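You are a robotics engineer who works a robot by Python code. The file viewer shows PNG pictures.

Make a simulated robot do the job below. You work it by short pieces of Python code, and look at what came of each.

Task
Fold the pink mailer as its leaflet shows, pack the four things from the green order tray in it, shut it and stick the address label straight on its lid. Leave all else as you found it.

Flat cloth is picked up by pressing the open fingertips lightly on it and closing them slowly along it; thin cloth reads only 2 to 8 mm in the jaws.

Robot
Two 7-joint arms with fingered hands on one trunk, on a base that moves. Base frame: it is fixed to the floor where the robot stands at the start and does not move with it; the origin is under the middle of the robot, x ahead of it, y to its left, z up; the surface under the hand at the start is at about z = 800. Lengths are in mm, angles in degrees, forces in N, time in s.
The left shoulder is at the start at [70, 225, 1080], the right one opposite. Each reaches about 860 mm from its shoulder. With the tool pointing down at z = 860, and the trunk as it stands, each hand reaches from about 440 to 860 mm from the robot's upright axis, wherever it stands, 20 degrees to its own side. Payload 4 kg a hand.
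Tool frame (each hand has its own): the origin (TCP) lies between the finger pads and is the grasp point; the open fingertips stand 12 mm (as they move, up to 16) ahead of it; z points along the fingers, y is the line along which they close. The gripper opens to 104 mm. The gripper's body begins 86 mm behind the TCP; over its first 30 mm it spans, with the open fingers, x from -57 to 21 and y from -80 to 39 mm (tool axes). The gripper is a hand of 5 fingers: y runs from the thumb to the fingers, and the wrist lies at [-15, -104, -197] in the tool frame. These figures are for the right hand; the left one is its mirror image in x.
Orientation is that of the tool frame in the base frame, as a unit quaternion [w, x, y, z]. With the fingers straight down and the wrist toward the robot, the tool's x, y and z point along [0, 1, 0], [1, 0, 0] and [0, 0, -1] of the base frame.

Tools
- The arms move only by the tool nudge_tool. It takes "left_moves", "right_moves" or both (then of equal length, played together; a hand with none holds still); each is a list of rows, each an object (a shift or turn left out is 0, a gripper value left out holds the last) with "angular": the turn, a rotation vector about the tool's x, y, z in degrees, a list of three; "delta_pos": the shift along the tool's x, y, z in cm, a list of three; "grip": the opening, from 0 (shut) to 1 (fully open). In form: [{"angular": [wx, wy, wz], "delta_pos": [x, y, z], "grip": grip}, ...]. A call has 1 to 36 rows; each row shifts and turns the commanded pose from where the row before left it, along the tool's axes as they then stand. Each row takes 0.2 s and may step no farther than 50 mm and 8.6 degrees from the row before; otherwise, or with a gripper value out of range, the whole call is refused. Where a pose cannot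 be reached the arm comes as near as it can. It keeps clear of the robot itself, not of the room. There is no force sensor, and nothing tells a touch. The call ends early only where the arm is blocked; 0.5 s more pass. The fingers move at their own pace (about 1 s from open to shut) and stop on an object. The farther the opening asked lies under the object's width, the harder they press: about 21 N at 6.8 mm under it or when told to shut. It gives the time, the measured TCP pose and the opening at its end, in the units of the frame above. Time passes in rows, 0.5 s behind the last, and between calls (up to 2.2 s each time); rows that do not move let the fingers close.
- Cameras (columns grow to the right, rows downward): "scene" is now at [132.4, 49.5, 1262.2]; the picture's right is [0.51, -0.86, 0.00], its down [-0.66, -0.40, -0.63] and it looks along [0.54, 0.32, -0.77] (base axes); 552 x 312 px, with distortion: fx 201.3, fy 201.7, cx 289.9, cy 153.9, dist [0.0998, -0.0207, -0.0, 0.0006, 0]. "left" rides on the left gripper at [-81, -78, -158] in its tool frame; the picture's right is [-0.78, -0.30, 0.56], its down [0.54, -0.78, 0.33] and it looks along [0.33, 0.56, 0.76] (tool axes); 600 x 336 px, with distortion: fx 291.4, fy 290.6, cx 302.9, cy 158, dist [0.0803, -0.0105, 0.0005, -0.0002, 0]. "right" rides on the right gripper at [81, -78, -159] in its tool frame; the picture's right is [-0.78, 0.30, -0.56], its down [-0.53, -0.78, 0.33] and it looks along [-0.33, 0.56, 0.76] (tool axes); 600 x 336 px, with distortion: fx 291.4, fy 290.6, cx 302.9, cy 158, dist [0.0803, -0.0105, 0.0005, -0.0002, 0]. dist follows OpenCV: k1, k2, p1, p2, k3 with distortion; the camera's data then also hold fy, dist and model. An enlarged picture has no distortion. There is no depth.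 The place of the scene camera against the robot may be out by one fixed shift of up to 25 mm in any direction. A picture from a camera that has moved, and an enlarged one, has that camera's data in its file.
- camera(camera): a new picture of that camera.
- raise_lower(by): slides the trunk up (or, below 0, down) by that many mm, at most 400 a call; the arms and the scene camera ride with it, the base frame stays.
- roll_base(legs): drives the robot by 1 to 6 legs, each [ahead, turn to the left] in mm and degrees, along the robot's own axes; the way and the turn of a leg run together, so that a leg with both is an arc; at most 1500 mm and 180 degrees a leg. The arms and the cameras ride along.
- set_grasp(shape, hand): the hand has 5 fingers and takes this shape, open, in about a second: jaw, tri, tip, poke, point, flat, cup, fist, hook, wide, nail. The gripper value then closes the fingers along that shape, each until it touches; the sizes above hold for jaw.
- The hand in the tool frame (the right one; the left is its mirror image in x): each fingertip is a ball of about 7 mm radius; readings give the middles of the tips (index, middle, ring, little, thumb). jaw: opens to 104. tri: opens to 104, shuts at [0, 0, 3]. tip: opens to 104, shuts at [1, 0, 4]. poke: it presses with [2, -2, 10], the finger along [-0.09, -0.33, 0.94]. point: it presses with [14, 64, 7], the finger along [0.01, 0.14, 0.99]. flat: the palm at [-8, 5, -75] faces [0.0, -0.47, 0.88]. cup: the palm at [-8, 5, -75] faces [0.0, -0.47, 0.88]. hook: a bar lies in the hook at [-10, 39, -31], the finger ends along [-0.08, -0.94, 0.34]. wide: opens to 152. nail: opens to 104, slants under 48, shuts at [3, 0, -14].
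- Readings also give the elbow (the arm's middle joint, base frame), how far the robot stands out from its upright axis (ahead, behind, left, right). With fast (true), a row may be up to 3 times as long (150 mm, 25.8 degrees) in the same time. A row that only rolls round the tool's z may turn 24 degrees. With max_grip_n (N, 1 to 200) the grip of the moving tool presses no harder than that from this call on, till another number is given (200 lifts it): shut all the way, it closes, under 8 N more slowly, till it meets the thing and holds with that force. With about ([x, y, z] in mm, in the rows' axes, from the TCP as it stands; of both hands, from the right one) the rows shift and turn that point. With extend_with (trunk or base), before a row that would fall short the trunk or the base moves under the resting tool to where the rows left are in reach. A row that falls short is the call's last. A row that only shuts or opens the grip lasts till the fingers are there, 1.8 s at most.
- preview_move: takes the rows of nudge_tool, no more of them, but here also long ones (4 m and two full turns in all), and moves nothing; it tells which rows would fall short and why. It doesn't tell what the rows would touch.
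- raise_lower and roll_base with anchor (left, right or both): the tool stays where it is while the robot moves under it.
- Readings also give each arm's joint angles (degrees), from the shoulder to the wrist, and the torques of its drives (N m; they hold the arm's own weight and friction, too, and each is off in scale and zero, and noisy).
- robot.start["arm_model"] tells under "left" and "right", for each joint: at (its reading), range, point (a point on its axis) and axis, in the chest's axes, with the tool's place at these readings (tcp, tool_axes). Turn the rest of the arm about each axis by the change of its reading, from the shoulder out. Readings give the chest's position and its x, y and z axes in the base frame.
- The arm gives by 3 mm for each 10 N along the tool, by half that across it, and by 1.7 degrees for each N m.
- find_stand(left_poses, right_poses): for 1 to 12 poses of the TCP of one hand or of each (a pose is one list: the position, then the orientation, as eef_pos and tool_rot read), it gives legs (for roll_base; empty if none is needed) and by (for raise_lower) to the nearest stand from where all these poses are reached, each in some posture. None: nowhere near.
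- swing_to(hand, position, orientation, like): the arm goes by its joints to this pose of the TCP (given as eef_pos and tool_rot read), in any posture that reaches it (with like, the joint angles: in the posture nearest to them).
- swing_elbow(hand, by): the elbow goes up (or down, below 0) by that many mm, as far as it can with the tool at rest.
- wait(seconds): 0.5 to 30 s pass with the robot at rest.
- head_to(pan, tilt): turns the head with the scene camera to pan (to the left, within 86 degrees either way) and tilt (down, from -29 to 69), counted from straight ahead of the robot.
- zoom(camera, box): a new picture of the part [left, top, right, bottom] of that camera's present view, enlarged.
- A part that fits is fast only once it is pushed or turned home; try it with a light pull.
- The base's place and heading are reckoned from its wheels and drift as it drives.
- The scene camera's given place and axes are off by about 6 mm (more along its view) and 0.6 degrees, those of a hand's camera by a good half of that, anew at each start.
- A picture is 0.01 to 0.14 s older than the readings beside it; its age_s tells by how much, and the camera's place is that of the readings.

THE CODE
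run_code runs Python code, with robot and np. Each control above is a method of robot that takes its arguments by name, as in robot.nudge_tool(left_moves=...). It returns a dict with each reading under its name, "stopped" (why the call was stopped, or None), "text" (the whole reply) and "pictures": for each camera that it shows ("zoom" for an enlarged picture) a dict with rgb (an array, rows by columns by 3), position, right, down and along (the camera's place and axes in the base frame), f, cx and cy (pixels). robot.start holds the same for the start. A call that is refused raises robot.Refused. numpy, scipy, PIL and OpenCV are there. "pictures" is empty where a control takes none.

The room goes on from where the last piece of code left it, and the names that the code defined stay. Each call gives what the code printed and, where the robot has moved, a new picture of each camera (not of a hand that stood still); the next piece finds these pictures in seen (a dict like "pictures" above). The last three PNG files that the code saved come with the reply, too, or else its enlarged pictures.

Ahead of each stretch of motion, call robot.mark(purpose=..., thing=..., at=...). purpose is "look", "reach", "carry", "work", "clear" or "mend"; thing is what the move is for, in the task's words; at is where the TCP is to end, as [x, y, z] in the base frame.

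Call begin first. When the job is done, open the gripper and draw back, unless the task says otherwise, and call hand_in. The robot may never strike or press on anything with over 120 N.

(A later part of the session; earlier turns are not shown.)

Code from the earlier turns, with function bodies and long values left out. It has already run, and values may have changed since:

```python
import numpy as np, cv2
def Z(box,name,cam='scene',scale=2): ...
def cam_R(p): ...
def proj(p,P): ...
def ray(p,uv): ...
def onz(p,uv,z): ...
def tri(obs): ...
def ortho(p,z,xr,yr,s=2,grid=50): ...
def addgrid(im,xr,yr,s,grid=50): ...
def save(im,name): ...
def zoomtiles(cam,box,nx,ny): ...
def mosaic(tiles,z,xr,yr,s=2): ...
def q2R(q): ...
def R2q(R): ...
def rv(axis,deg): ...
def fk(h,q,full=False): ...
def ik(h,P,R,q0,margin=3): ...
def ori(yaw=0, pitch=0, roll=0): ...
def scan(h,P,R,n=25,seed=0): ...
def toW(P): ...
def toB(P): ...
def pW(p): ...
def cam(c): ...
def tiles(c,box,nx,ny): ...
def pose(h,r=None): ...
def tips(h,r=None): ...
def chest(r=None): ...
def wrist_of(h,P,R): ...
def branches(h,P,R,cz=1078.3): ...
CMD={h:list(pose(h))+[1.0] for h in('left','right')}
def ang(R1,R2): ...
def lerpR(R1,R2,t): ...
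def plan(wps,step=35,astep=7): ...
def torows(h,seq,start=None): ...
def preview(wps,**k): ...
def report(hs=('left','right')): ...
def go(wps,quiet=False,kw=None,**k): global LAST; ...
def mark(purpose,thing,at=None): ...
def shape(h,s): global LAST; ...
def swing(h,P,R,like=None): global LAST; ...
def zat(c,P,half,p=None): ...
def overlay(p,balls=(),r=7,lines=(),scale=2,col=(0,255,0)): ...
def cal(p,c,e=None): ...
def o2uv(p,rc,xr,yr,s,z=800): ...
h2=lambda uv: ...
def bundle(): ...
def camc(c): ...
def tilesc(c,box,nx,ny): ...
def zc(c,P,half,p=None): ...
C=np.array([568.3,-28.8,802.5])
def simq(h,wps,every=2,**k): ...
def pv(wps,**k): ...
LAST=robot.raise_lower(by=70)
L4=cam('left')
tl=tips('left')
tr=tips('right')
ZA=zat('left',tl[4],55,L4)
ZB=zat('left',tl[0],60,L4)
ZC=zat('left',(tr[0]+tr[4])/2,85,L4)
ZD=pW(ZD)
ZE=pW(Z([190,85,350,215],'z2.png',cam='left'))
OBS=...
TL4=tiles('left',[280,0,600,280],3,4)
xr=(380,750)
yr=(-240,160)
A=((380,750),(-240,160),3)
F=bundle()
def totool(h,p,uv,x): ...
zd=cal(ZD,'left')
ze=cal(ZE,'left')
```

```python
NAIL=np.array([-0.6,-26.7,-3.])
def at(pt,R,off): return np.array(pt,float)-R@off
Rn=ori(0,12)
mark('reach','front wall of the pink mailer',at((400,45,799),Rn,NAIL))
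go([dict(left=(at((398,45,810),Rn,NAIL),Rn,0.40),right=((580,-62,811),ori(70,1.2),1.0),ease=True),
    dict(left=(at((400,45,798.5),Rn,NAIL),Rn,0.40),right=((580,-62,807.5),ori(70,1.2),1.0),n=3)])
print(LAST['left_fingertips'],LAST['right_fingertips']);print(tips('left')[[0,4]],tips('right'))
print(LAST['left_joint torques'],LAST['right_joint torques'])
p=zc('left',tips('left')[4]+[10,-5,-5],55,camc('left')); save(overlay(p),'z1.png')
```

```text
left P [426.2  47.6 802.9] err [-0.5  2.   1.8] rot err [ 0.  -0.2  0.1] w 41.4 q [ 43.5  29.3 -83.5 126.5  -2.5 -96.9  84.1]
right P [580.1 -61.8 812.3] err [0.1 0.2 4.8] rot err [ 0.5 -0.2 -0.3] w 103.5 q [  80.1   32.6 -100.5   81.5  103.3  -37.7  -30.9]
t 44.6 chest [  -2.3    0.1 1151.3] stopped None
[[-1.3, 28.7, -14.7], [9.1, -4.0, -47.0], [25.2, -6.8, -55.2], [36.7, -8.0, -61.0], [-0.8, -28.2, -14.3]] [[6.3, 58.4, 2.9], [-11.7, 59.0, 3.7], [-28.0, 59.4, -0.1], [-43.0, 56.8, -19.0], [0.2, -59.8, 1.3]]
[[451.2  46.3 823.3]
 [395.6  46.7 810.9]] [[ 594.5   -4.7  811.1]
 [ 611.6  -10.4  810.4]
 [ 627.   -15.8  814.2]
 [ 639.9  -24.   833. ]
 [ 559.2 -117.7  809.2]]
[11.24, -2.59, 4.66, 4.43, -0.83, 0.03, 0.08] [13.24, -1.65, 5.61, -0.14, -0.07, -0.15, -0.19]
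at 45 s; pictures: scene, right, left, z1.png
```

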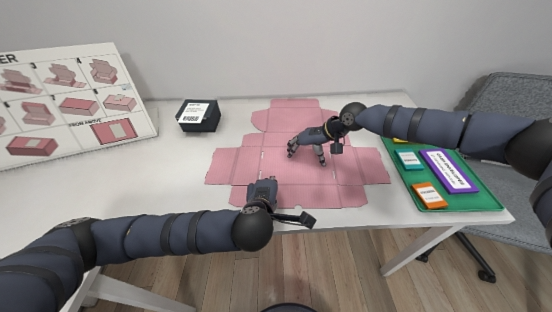

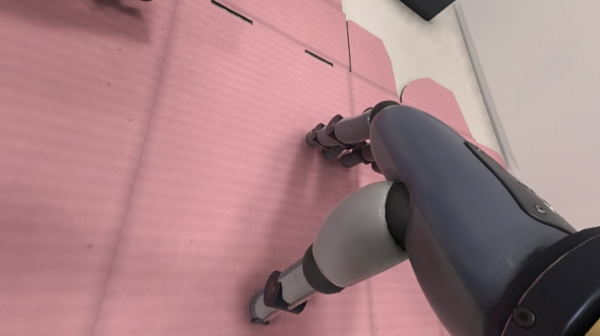

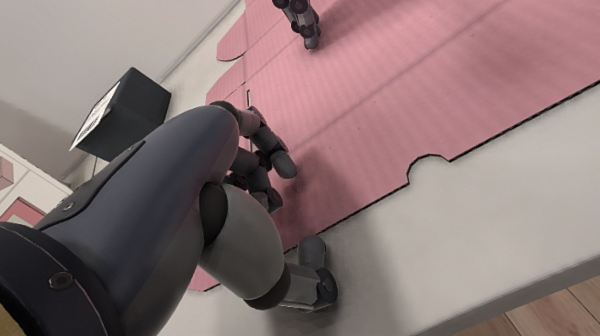

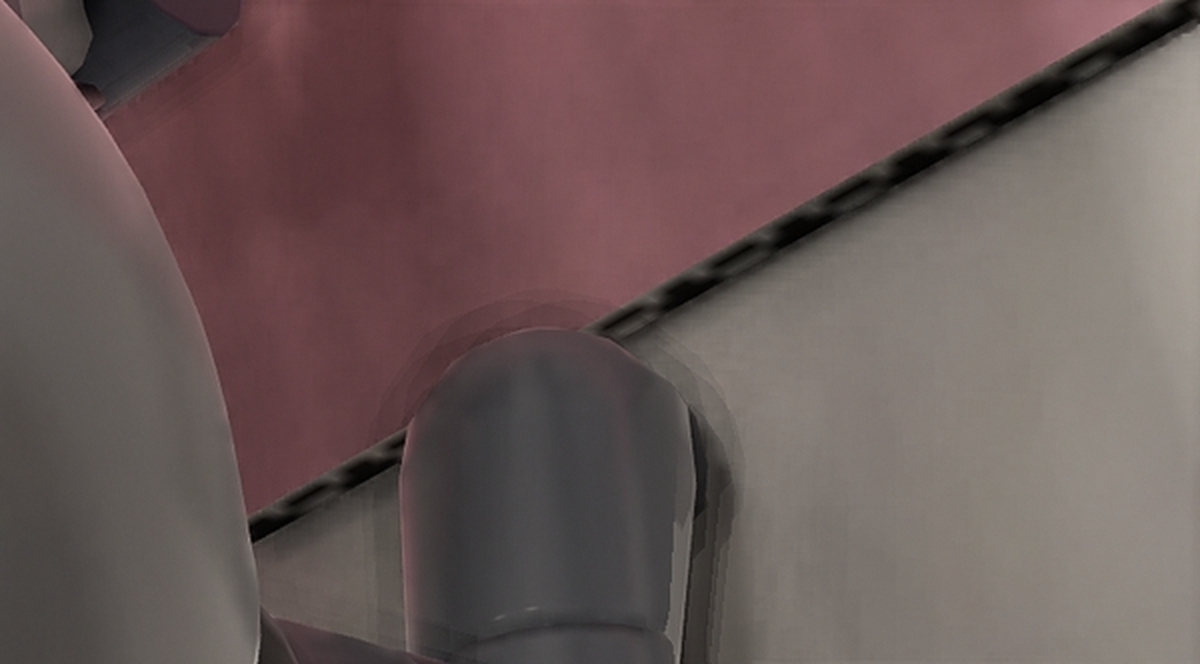

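```python
P0=CMD['left'][0].copy()
mark('work','front wall of the pink mailer',P0+[11,0,0])
go([dict(left=(P0+[11,0,0],None,None),n=4)])
print(LAST['left_fingertips'][4],tips('left')[4]);print(LAST['left_joint torques'])
p=zc('left',tips('left')[4]+[10,-5,-5],55,camc('left')); save(overlay(p),'z1.png')
```

```text
left P [436.4  45.5 802.1] err [-1.4 -0.1  1. ] rot err [ 0.  -0.2  0.1] w 41.3 q [ 44.1  29.3 -82.5 125.2  -1.3 -95.6  83.4]
t 45.9 chest [  -1.     0.2 1150.4] stopped None
[-0.8, -28.2, -14.3] [405.8  44.6 810.1]
[10.61, -0.73, 4.35, 2.91, -0.83, 0.23, 0.13]
at 46 s; pictures: scene, left, z1.png
```

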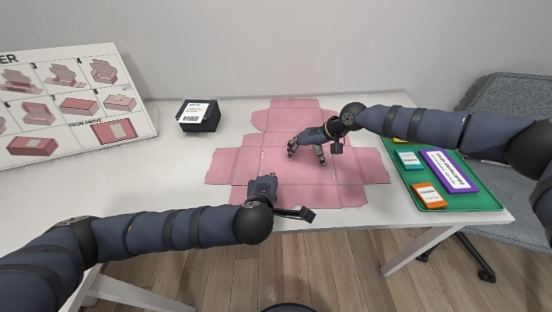

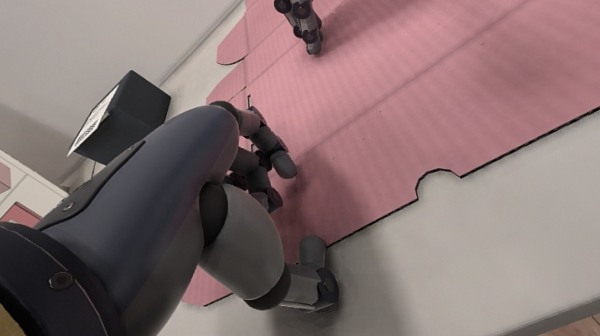

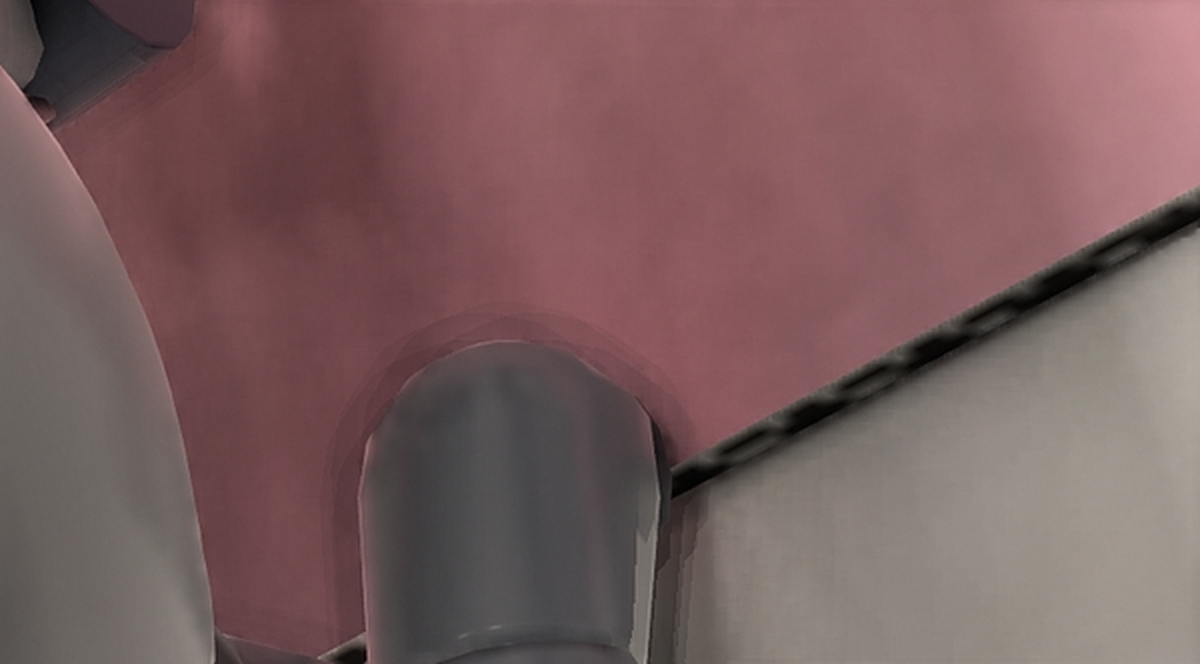

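```python
# blank model: panels in blank coordinates (u back, v left), origin at base middle, top face z=0
U=81.3;V=125.5
def blank(a={},C_=None,yaw=0):
    C_=C if C_ is None else C_
    g=lambda k:a.get(k,0.)
    def H(p,ax,deg):
        M=np.eye(4);M[:3,:3]=rv(ax,deg);p=np.array([p[0],p[1],0.]);M[:3,3]=p-M[:3,:3]@p;return M
    M0=np.eye(4);M0[:3,:3]=rv([0,0,1],yaw);M0[:3,3]=C_
    out={};T={}
    def add(n,M,pts): T[n]=M; pts=np.array([[x,y,0,1.] for x,y in pts+pts[:1]]); out[n]=(pts@M.T)[:,:3]
    add('base',M0,[(-U,-V),(U,-V),(U,V),(-U,V)])
    Mf=M0@H((-U,0),(0,1,0),g('F')); add('F',Mf,[(-U,-123),(-U-78.3,-123),(-U-78.3,-10.5),(-U-67.5,0),(-U-78.3,10.5),(-U-78.3,123),(-U,123)])
    Mb=M0@H((U,0),(0,-1,0),g('B')); add('B',Mb,[(U,-122.5),(U+78,-122.5),(U+78,122.5),(U,122.5)])
    u1=U+78;u2=u1+159
    Ml=Mb@H((u1,0),(0,-1,0),g('lid')); add('lid',Ml,[(u1,-115),(u2,-115),(u2,115),(u1,115)])
    Mt=Ml@H((u2,0),(0,-1,0),g('flap')); add('flap',Mt,[(u2,-110),(u2+52,-110),(u2+66,-104),(u2+71.5,-90),(u2+71.5,90),(u2+66,104),(u2+52,110),(u2,110)])
    for s,n in((1,'L'),(-1,'R')):
        ear=[(2.5,122.5),(2.5,196),(6,200),(60,200),(72.5,175),(76,122.5)]
        add('eF'+n,Mf@H((0,s*122.5),(s,0,0),g('eF'+n)),[(-U-x,s*y) for x,y in ear])
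        add('eB'+n,Mb@H((0,s*122.5),(s,0,0),g('eB'+n)),[(U+x,s*y) for x,y in ear])
        Ms=M0@H((0,s*V),(s,0,0),g('S'+n)); add('S'+n,Ms,[(-83,s*V),(-83,s*204.3),(83,s*204.3),(83,s*V)])
        Mp=Ms@H((0,s*204.3),(s,0,0),g('P'+n)); add('P'+n,Mp,[(-79,s*204.3),(-79,s*210.7),(79,s*210.7),(79,s*204.3)])
        add('I'+n,Mp@H((0,s*210.7),(s,0,0),g('I'+n)),[(-78.5,s*210.7),(-76,s*287),(-60,s*287),(-58,s*289.7),(-28,s*289.7),(-26,s*287),(26,s*287),(28,s*289.7),(58,s*289.7),(60,s*287),(76,s*287),(78.5,s*210.7)])
        add('w'+n,Ml@H((0,s*115),(s,0,0),g('w'+n)),[(u1+2,s*115),(u1+4,s*126),(u1+13,s*141),(u1+28,s*157),(u1+47,s*171),(u1+69,s*183.5),(u1+128,s*183.5),(u1+152,s*115)])
        for t in(1,-1): add('sl%s%d'%(n,t),M0,[(t*26.5,s*117),(t*60,s*117),(t*60,s*121.7),(t*26.5,s*121.7)])
    blank.T=T
    return out
C=np.array([568.0,-29.0,802.4])
L5=camc('left')
p=cal(pW(robot.zoom(camera='left',box=[280,140,480,270])['pictures']['zoom']),'left')
save(overlay(p,tips('left')[[4]],lines=blank().values()),'z1.png')
p=cal(pW(robot.zoom(camera='left',box=[170,220,350,330])['pictures']['zoom']),'left')
save(overlay(p,tips('left')[[4]],lines=blank().values()),'z2.png')
print(tips('right'))
```

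```text
[[ 594.3   -4.9  811.1]
 [ 611.4  -10.6  810.4]
 [ 626.8  -16.   814.2]
 [ 639.8  -24.1  833. ]
 [ 558.5 -117.9  808.5]]
at 46 s; pictures: z1.png, z2.png
```

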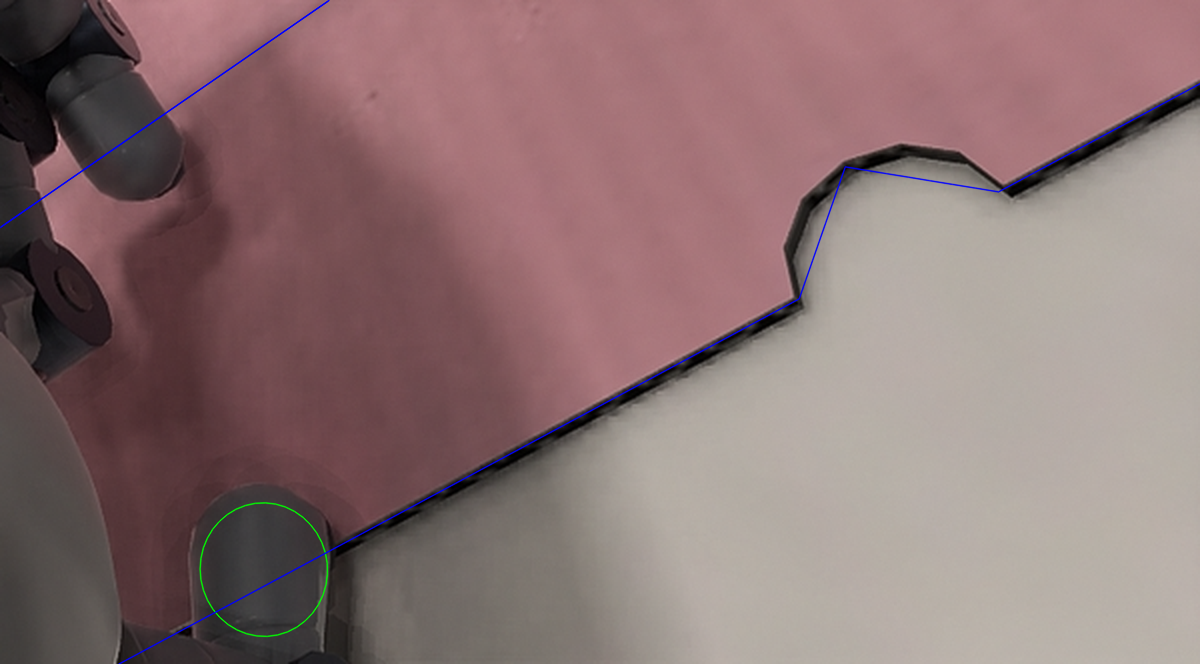

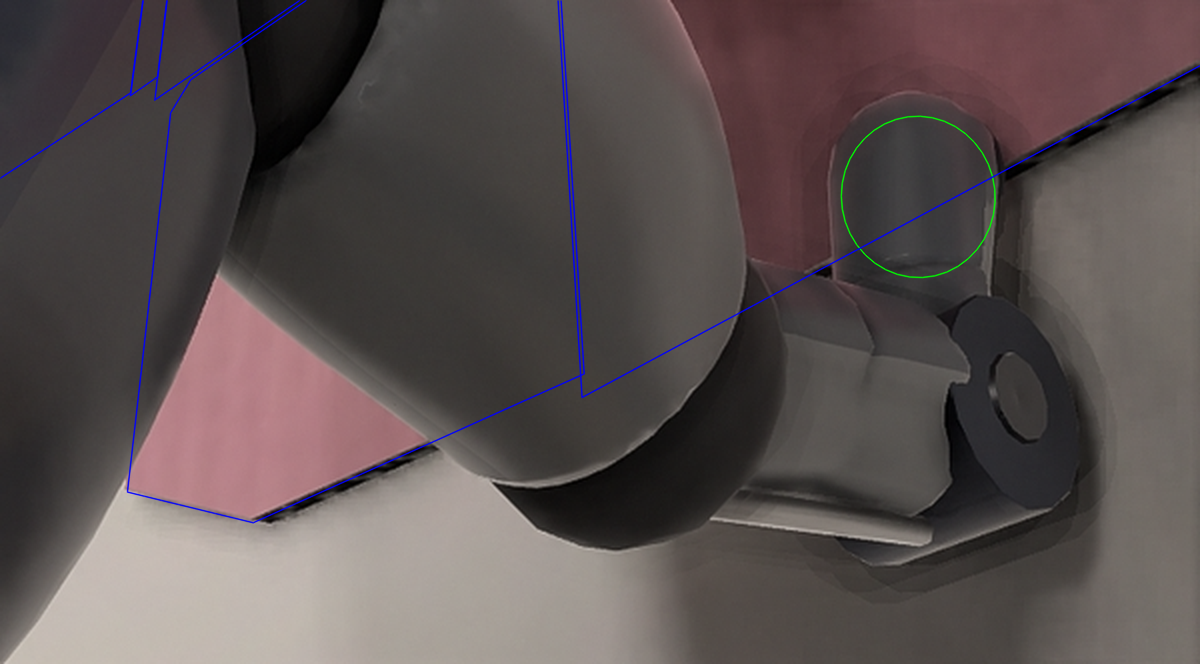

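```python
P,R=pose('left')
for x in(-8,-9,-10):
    k=totool('left',p,h2((1024,397)),x); print(x,k,P+R@k)
    rim=np.array([totool('left',p,h2(uv),x+1) for uv in[(985,296),(1060,350),(1079,430),(1060,497),(1025,507),(975,460),(948,385)]]); print('   r',np.linalg.norm(rim-rim.mean(0),axis=1),rim.mean(0))
p2=zc('left',tips('left')[4]+[4,-7,-8],16,L5); save(overlay(p2,lines=blank().values()),'z1.png')
for x in (-4,-5,-6): print([P+R@totool('left',p,h2(uv),x) for uv in[(992,135),(1003,160),(1003,195)]])
print(LAST['left_joint torques'])
```

```text
-8 [ -8.  -49.1 -21.2] [383.9  37.3 812.4]
   r [ 9.8 12.3  9.3  6.6  8.   9.9 10. ] [ -7.  -50.2 -20.9]
-9 [ -9.  -49.5 -23.1] [383.1  36.3 814.2]
   r [ 9.7 12.1  9.2  6.5  7.9  9.7  9.9] [ -8.  -50.6 -22.8]
-10 [-10.  -49.9 -25.1] [382.3  35.3 816. ]
   r [ 9.6 12.   9.1  6.5  7.8  9.6  9.7] [ -9.  -51.  -24.8]
[array([414.2,  41.4, 799.3]), array([411.8,  41.4, 798.3]), array([407.5,  41.4, 800. ])]
[array([413. ,  40.4, 801.2]), array([410.7,  40.4, 800.2]), array([406.5,  40.4, 801.9])]
[array([411.9,  39.4, 803. ]), array([409.6,  39.4, 802.1]), array([405.4,  39.4, 803.8])]
[10.61, -0.73, 4.35, 2.91, -0.83, 0.23, 0.13]
at 46 s; pictures: z1.png
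```

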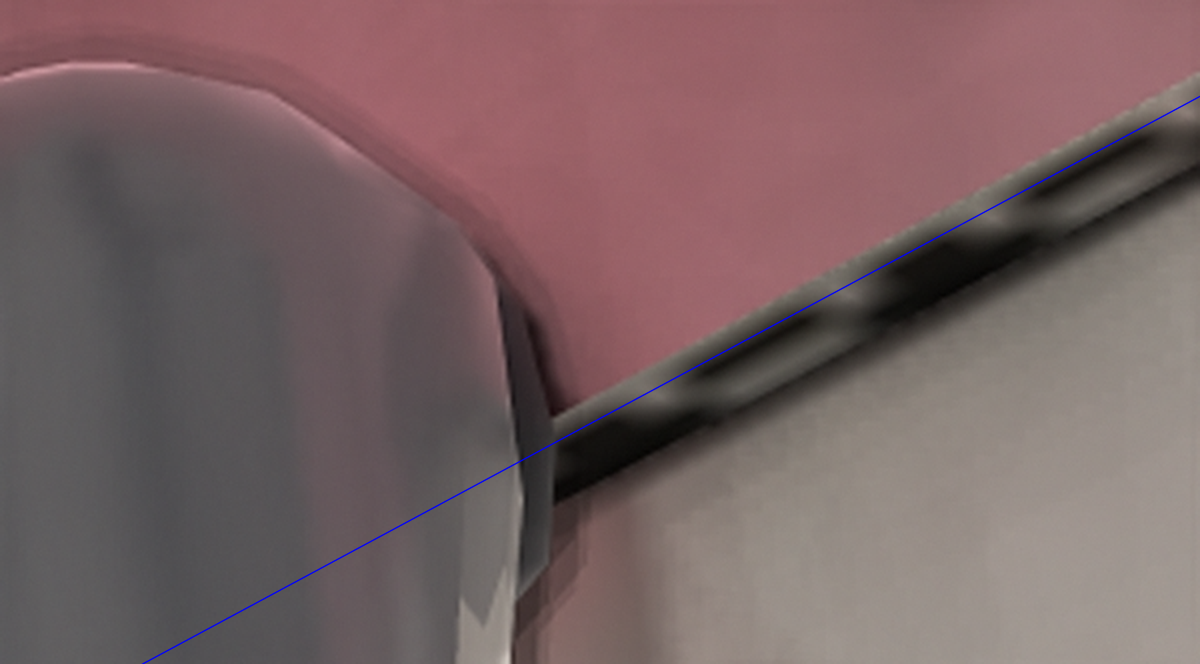

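```python
P1=CMD['left'][0].copy()
def arcpt(a,r,hx=C[0]-U): return np.array([hx-r*np.cos(np.radians(a)),0,r*np.sin(np.radians(a))])
wp=[dict(left=(P1+[1.5,0,0]+arcpt(a,78)-arcpt(0,78),None,None)) for a in(0,3,7,12,16)]
mark('work','front wall of the pink mailer',wp[-1]['left'][0])
go(wp)
print(LAST['left_fingertips'][4],tips('left')[4]);print(LAST['left_joint torques'])
p=zc('left',tips('left')[4]+[10,-5,-5],55,camc('left')); save(overlay(p),'z1.png')
```

```text
left P [442.6  45.3 822.9] err [ 0.3 -0.3  0.3] rot err [-0.  -0.3  0.1] w 41.3 q [ 47.   28.9 -81.  127.    2.1 -98.2  82.5]
t 48.1 chest [  -1.    -0.1 1146.9] stopped None
[-1.5, -28.9, -14.4] [411.3  43.8 830.8]
[11.2, -2.1, 4.69, 3.25, -0.93, 0.13, 0.17]
at 48 s; pictures: scene, left, z1.png
```

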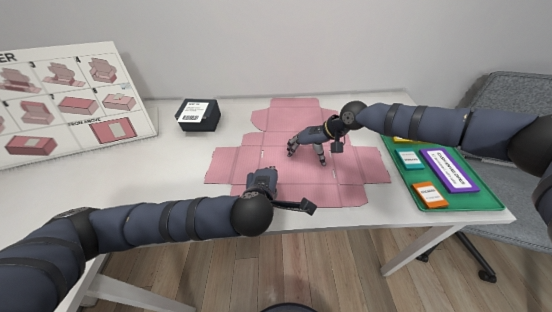

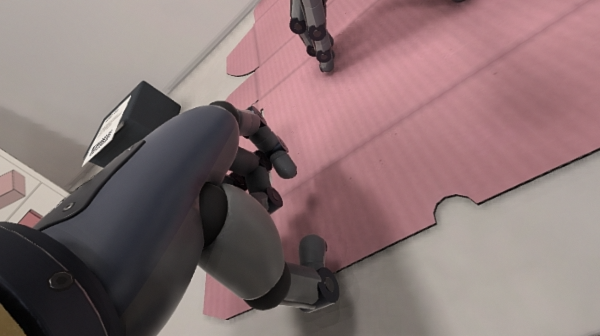

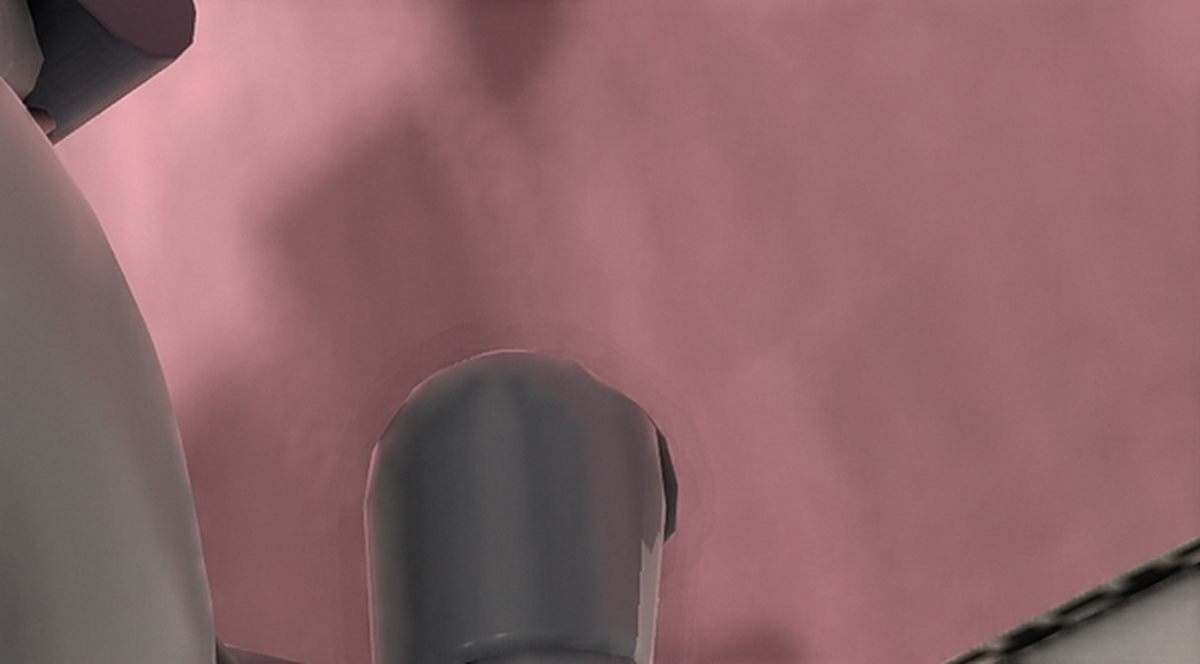

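```python
BALL=np.array([-0.8,-28.5,-14.3])
Rn=ori(0,4)
mark('mend','front wall of the pink mailer',at((398,45,806),Rn,BALL))
go([dict(left=(at((399,45,819),Rn,BALL),Rn,None),n=2),dict(left=(at((398,45,806),Rn,BALL),Rn,None),n=3)])
print(LAST['left_fingertips'],tips('left')[[0,4]]);print(LAST['left_joint torques'])
p=zc('left',tips('left')[4]+[0,-5,-5],45,camc('left')); save(overlay(p),'z1.png')
```

```text
left P [428.1  46.5 793.5] err [ 0.7  0.7 -0.2] rot err [ 0.  -0.1  0.3] w 42.0 q [ 44.7  28.7 -78.7 124.3   9.1 -96.7  81.2]
t 49.6 chest [  -1.1    0.  1147. ] stopped None
[[-1.3, 28.7, -14.7], [9.1, -4.0, -47.0], [25.2, -6.8, -55.2], [36.7, -8.0, -61.0], [-1.7, -28.4, -14.7]] [[455.7  45.3 810.2]
 [398.7  44.7 806.1]]
[9.91, -1.78, 3.55, 3.16, -0.33, 0.1, 0.18]
at 50 s; pictures: scene, left, z1.png
```

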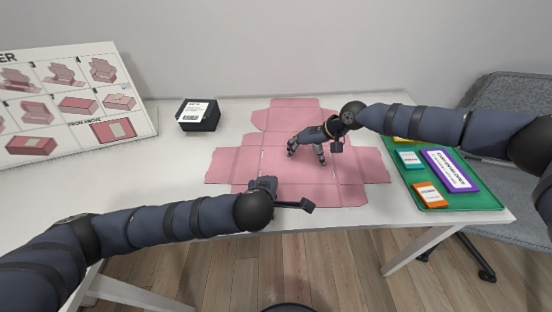

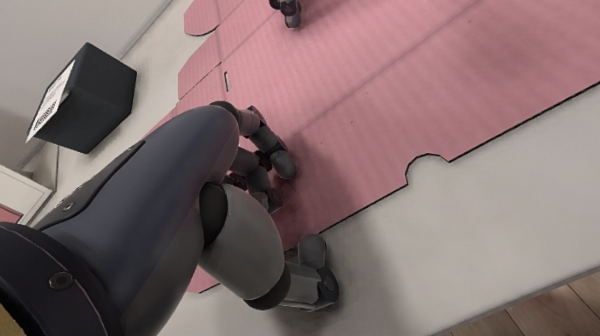

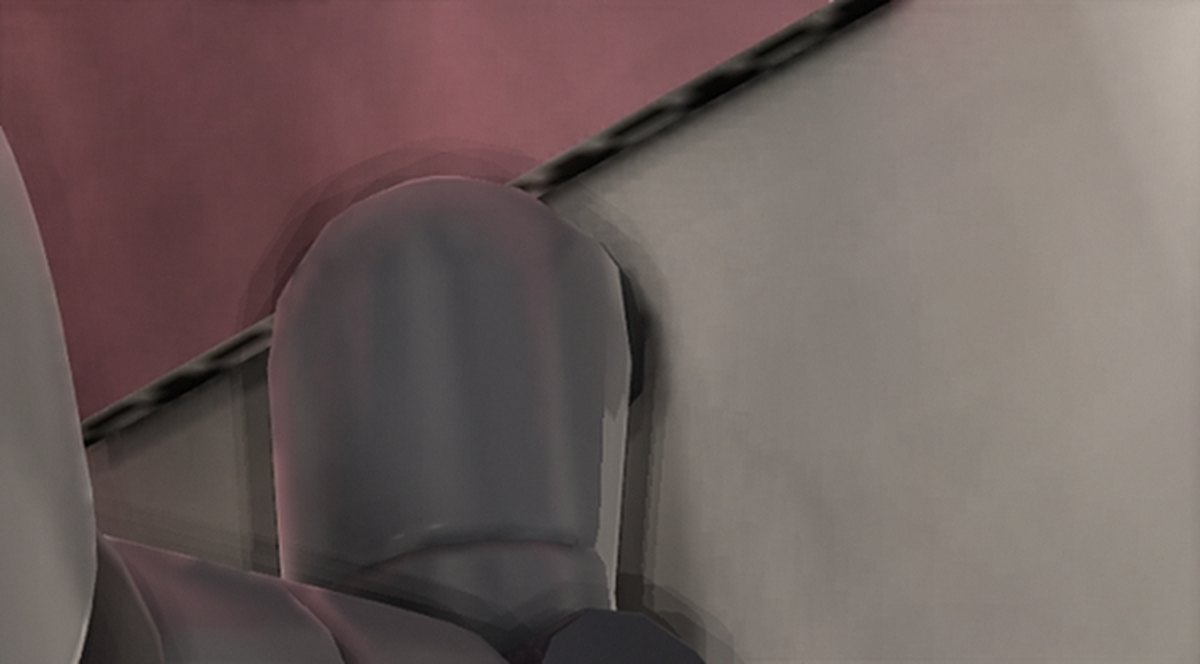

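```python
def onplane(p,uv,ax,val):
    d=ray(p,uv); return p['position']+d*(val-p['position'][ax])/d[ax]
for uv in[(900,230),(900,318)]: print(onplane(p2,h2(uv),0,408.4))
for uv in[(700,72),(700,106)]: print(onplane(p,h2(uv),0,408.4))
for x in (-4,-5,-6):
    P,R=pose('left'); print([P+R@totool('left',p,h2(uv),x) for uv in[(603,245),(645,325),(642,395)]])
```

```text
[408.4  30.6 803.2]
[408.4  32.4 800.4]
[408.4  31.9 799. ]
[408.4  33.8 796. ]
[array([406.3,  42.4, 792.6]), array([402.6,  42.4, 791. ]), array([398.7,  42.4, 793.6])]
[array([405.4,  41.4, 794.6]), array([401.7,  41.4, 793.1]), array([397.9,  41.4, 795.6])]
[array([404.5,  40.4, 796.6]), array([400.9,  40.4, 795.1]), array([397.1,  40.4, 797.6])]
at 50 s; pictures: none, as the robot has not moved
```

```python
L6=camc('left'); raw=cam('left'); P,R=pose('left')
print(raw['position'],P+R@[-81,-78,-158],(raw['position']-P)@R)
pa=cal(pW(robot.zoom(camera='left',box=[280,130,480,260])['pictures']['zoom']),'left')
save(overlay(pa,tips('left')[[4]],lines=blank().values()),'z1.png')
pb=cal(pW(robot.zoom(camera='left',box=[170,0,390,130])['pictures']['zoom']),'left')
save(overlay(pb,tips('right'),lines=blank().values()),'z2.png')
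pc=cal(pW(robot.zoom(camera='scene',box=[195,120,395,230])['pictures']['zoom']),'scene')
save(overlay(pc,tips('right'),lines=blank().values()),'z3.png')
print(pa['position'],L6['position'])
```

```text
[338.3 -35.7 947.1] [339.4 -35.  945.5] [ -81.6  -79.  -159.7]
[337.  -34.7 948.3] [337.  -34.7 948.3]
at 50 s; pictures: z1.png, z2.png, z3.png
```

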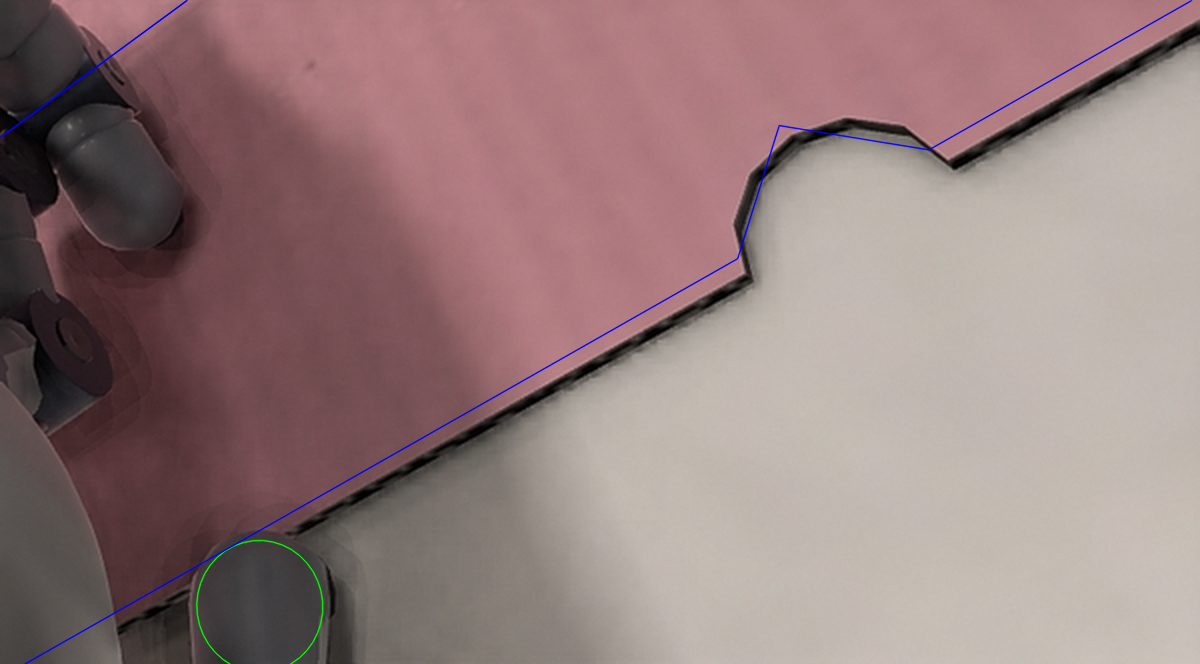

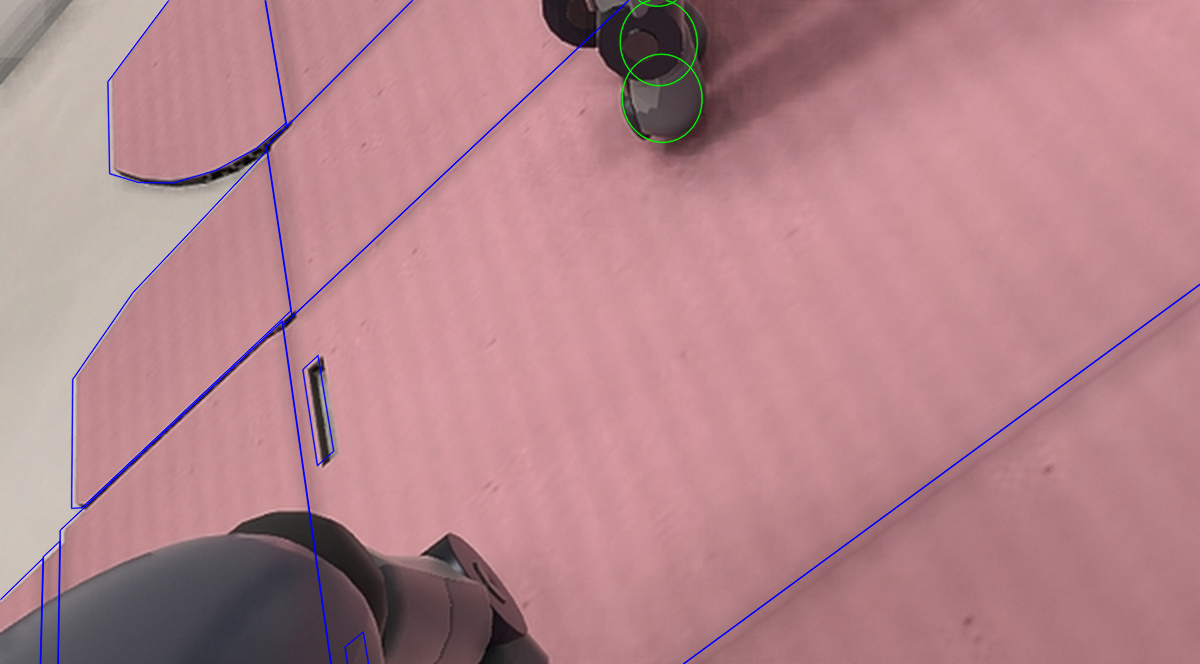

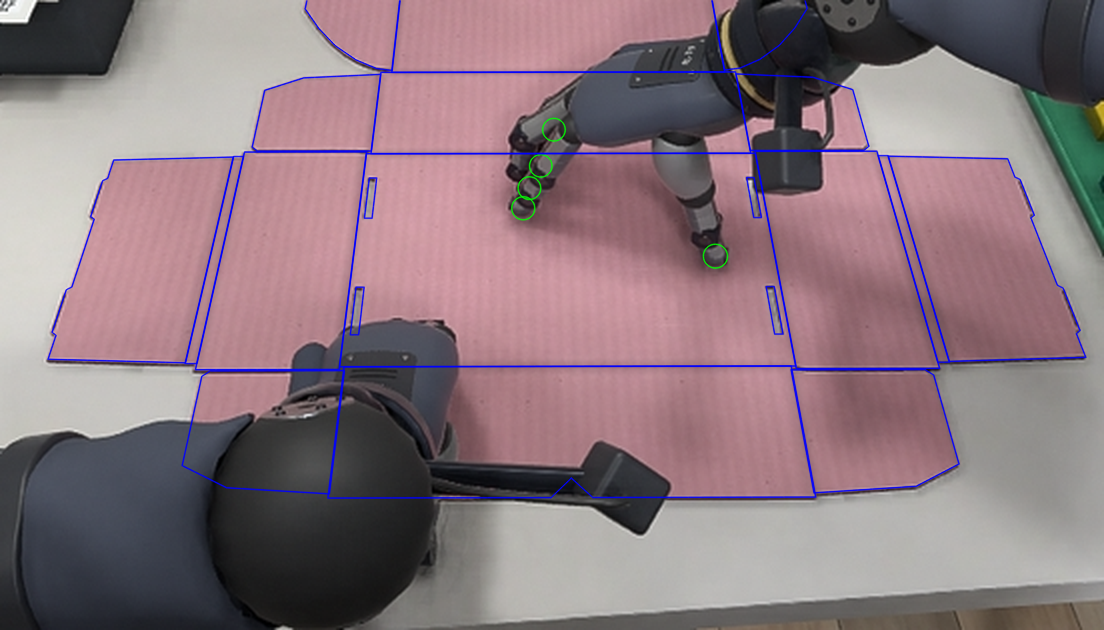

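```python
Rn=ori(0,6)
mark('work','front wall of the pink mailer',at((408,45,804),Rn,BALL))
go([dict(left=(at((399,45,803.5),Rn,BALL),Rn,None),n=2),dict(left=(at((408.5,45,803.5),Rn,BALL),Rn,None),n=4)])
print(LAST['left_fingertips'],tips('left')[[0,4]]);print(LAST['left_joint torques'])
pa=cal(pW(robot.zoom(camera='left',box=[280,130,480,260])['pictures']['zoom']),'left')
save(overlay(pa,tips('left')[[4]],lines=blank().values()),'z2.png')
p=zc('left',tips('left')[4]+[3,-5,-5],25,camc('left')); save(overlay(p),'z1.png')
```

```text
left P [436.1  44.9 795.9] err [-2.3 -0.9  3.6] rot err [-0.3  0.4  0.1] w 42.1 q [ 45.3  29.  -79.6 123.3   7.8 -94.9  81.8]
t 51.3 chest [  -3.8    1.3 1149.5] stopped None
[[-1.3, 28.7, -14.7], [9.1, -4.0, -47.0], [25.2, -6.8, -55.2], [36.7, -8.0, -61.0], [-1.5, -29.7, -15.2]] [[463.2  43.8 813.3]
 [405.   43.4 808.1]]
[10.72, 0.48, 4.05, 0.11, -1.08, 0.29, 0.15]
at 51 s; pictures: scene, left, z2.png, z1.png
```

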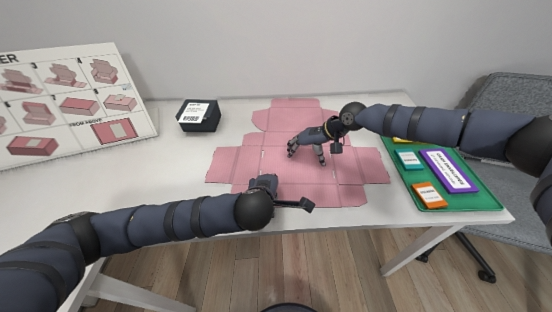

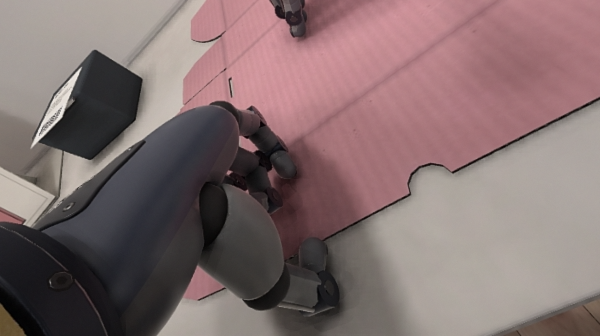

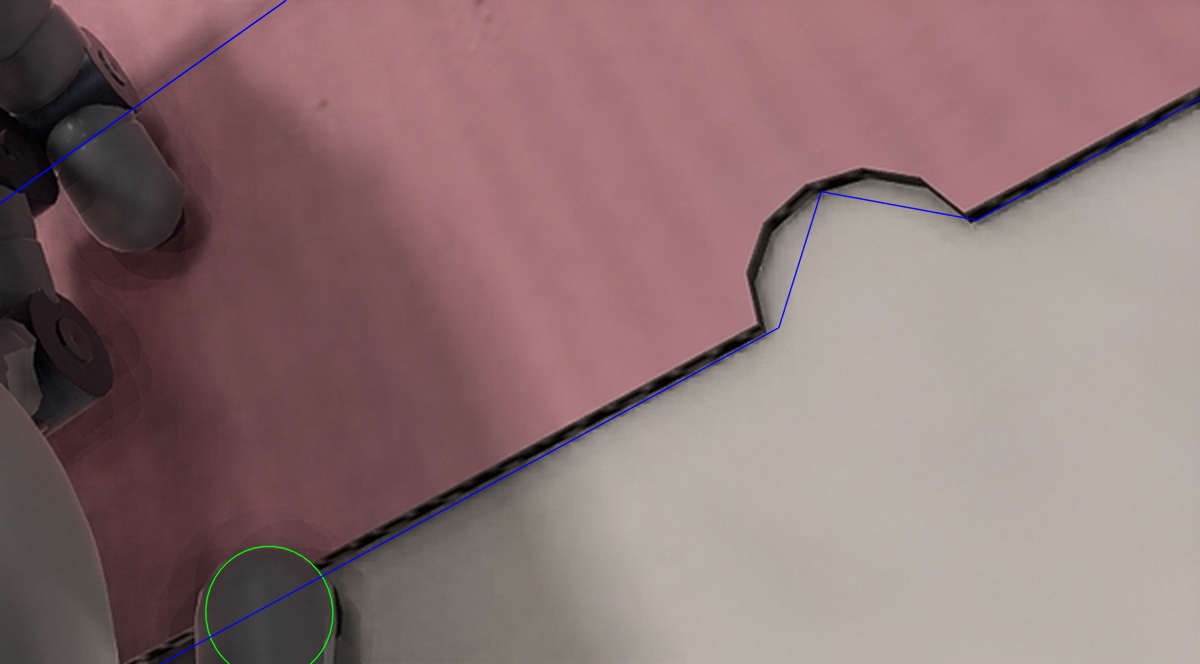

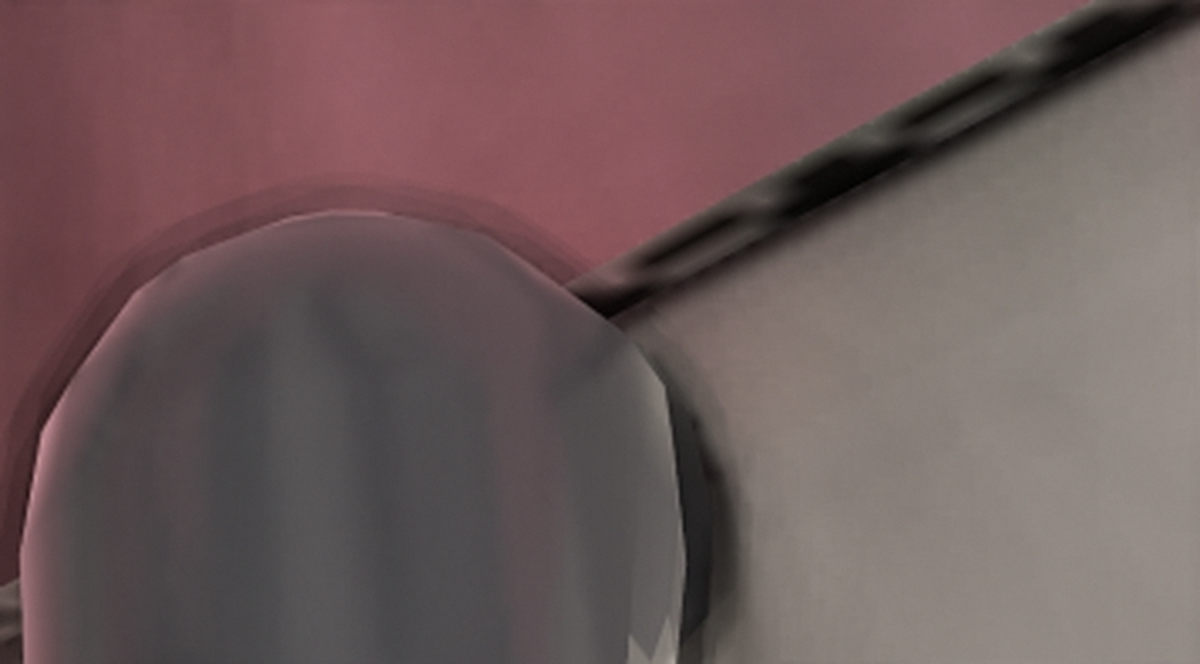

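```python
go([dict(left=(at((410,45,805.5),Rn,BALL),Rn,None),n=2),dict(left=(at((412,45,805.5),Rn,BALL),Rn,None),n=2)])
print(LAST['left_fingertips'],tips('left')[[0,4]]);print(LAST['left_joint torques'])
pa=cal(pW(robot.zoom(camera='left',box=[280,130,480,260])['pictures']['zoom']),'left')
save(overlay(pa,tips('left')[[4]],lines=blank().values()),'z2.png')
p=zc('left',tips('left')[4]+[3,-5,-5],25,camc('left')); save(overlay(p),'z1.png')
pc=cal(pW(robot.zoom(camera='scene',box=[195,120,395,230])['pictures']['zoom']),'scene')
save(overlay(pc,tips('right'),lines=blank().values()),'z3.png')
```

```text
left P [438.1  44.8 795.6] err [-3.7 -1.   1.3] rot err [-0.4  0.3  0. ] w 42.0 q [ 45.4  28.9 -79.5 122.9   7.9 -94.7  81.6]
t 52.6 chest [  -3.8    1.  1149.5] stopped None
[[-1.3, 28.7, -14.7], [9.1, -4.0, -47.0], [25.2, -6.8, -55.2], [36.7, -8.0, -61.0], [-1.5, -29.7, -15.2]] [[465.2  43.6 813.1]
 [407.1  43.4 807.8]]
[13.12, -1.14, 5.52, 0.54, -1.79, 0.26, 0.23]
at 55 s; pictures: scene, right, z2.png, z1.png, z3.png
```

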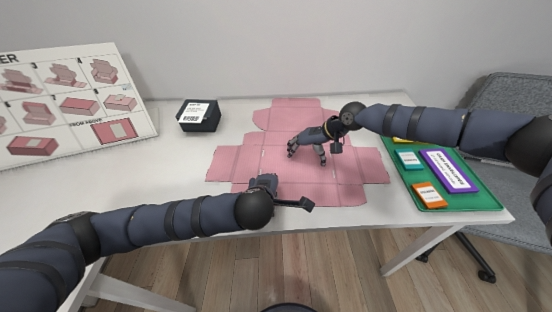

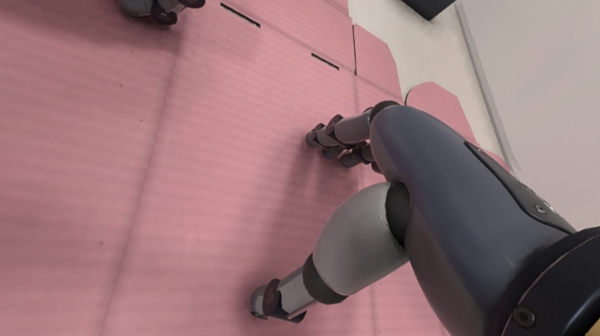

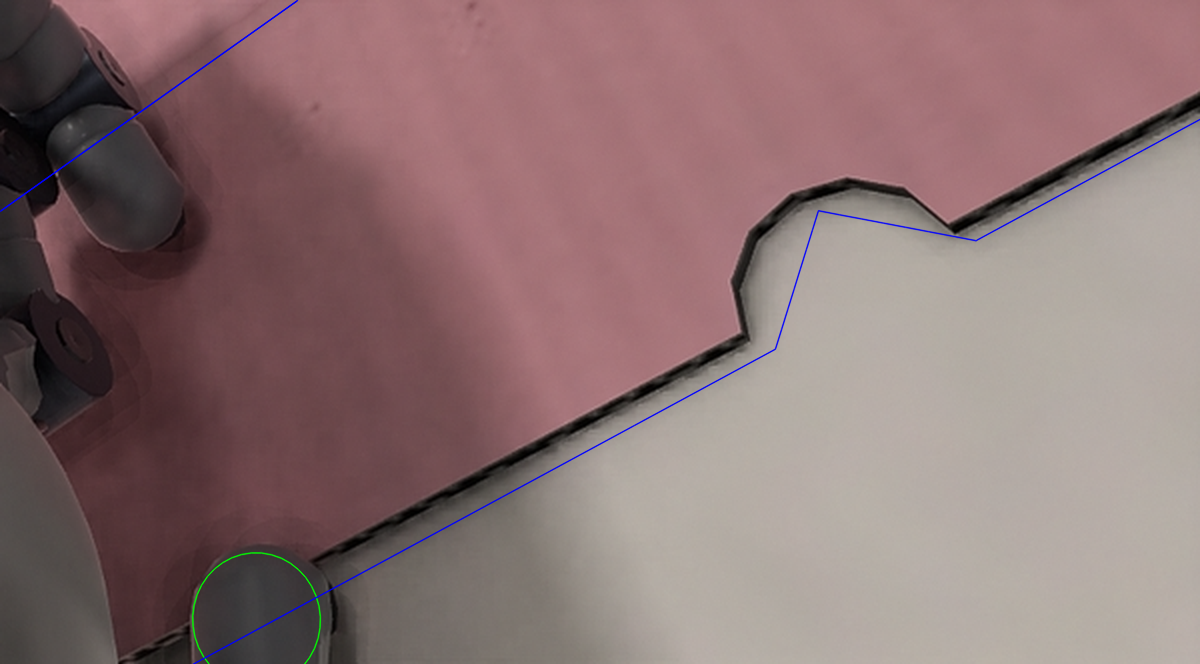

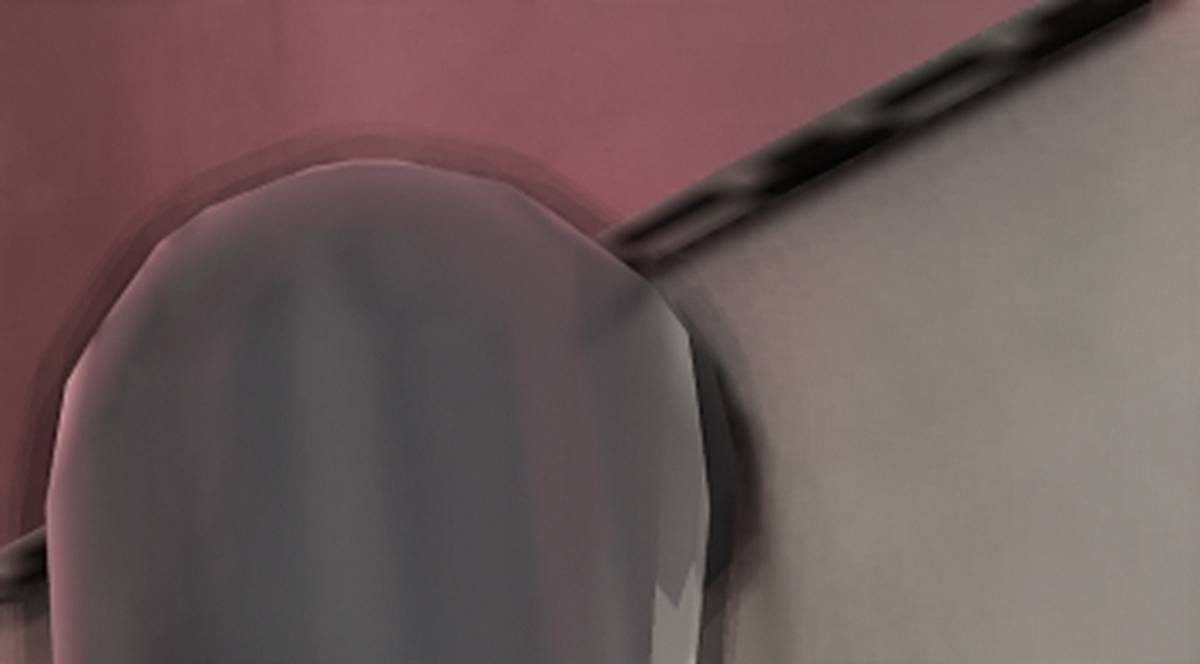

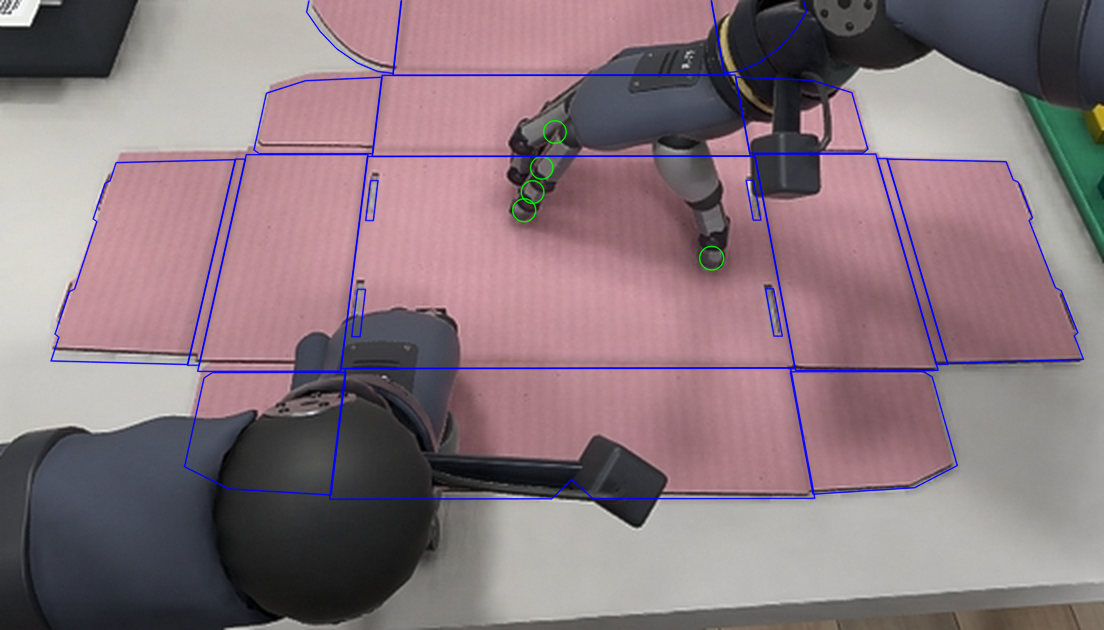

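```python
P1=CMD['left'][0].copy()
wp=[dict(left=(P1+arcpt(a,78)-arcpt(0,78),None,None)) for a in(1.5,3,6,10,15)]
mark('work','front wall of the pink mailer',wp[-1]['left'][0])
go(wp)
print(LAST['left_fingertips'][4],tips('left')[4]);print(LAST['left_joint torques'])
p=zc('left',tips('left')[4]+[3,-5,-5],45,camc('left')); save(overlay(p),'z1.png')
```

```text
left P [439.3  46.4 811.5] err [-5.2  0.6 -2.9] rot err [-0.1  0.2 -0.1] w 42.0 q [ 46.5  28.8 -78.  124.5   9.7 -96.7  80.4]
t 57.0 chest [  -3.9    1.4 1149.4] stopped None
[-3.5, -29.3, -14.3] [408.7  43.  822.8]
[16.54, -0.51, 8.55, 1.28, -3.25, 0.91, 0.5]
at 58 s; pictures: scene, left, z1.png
```

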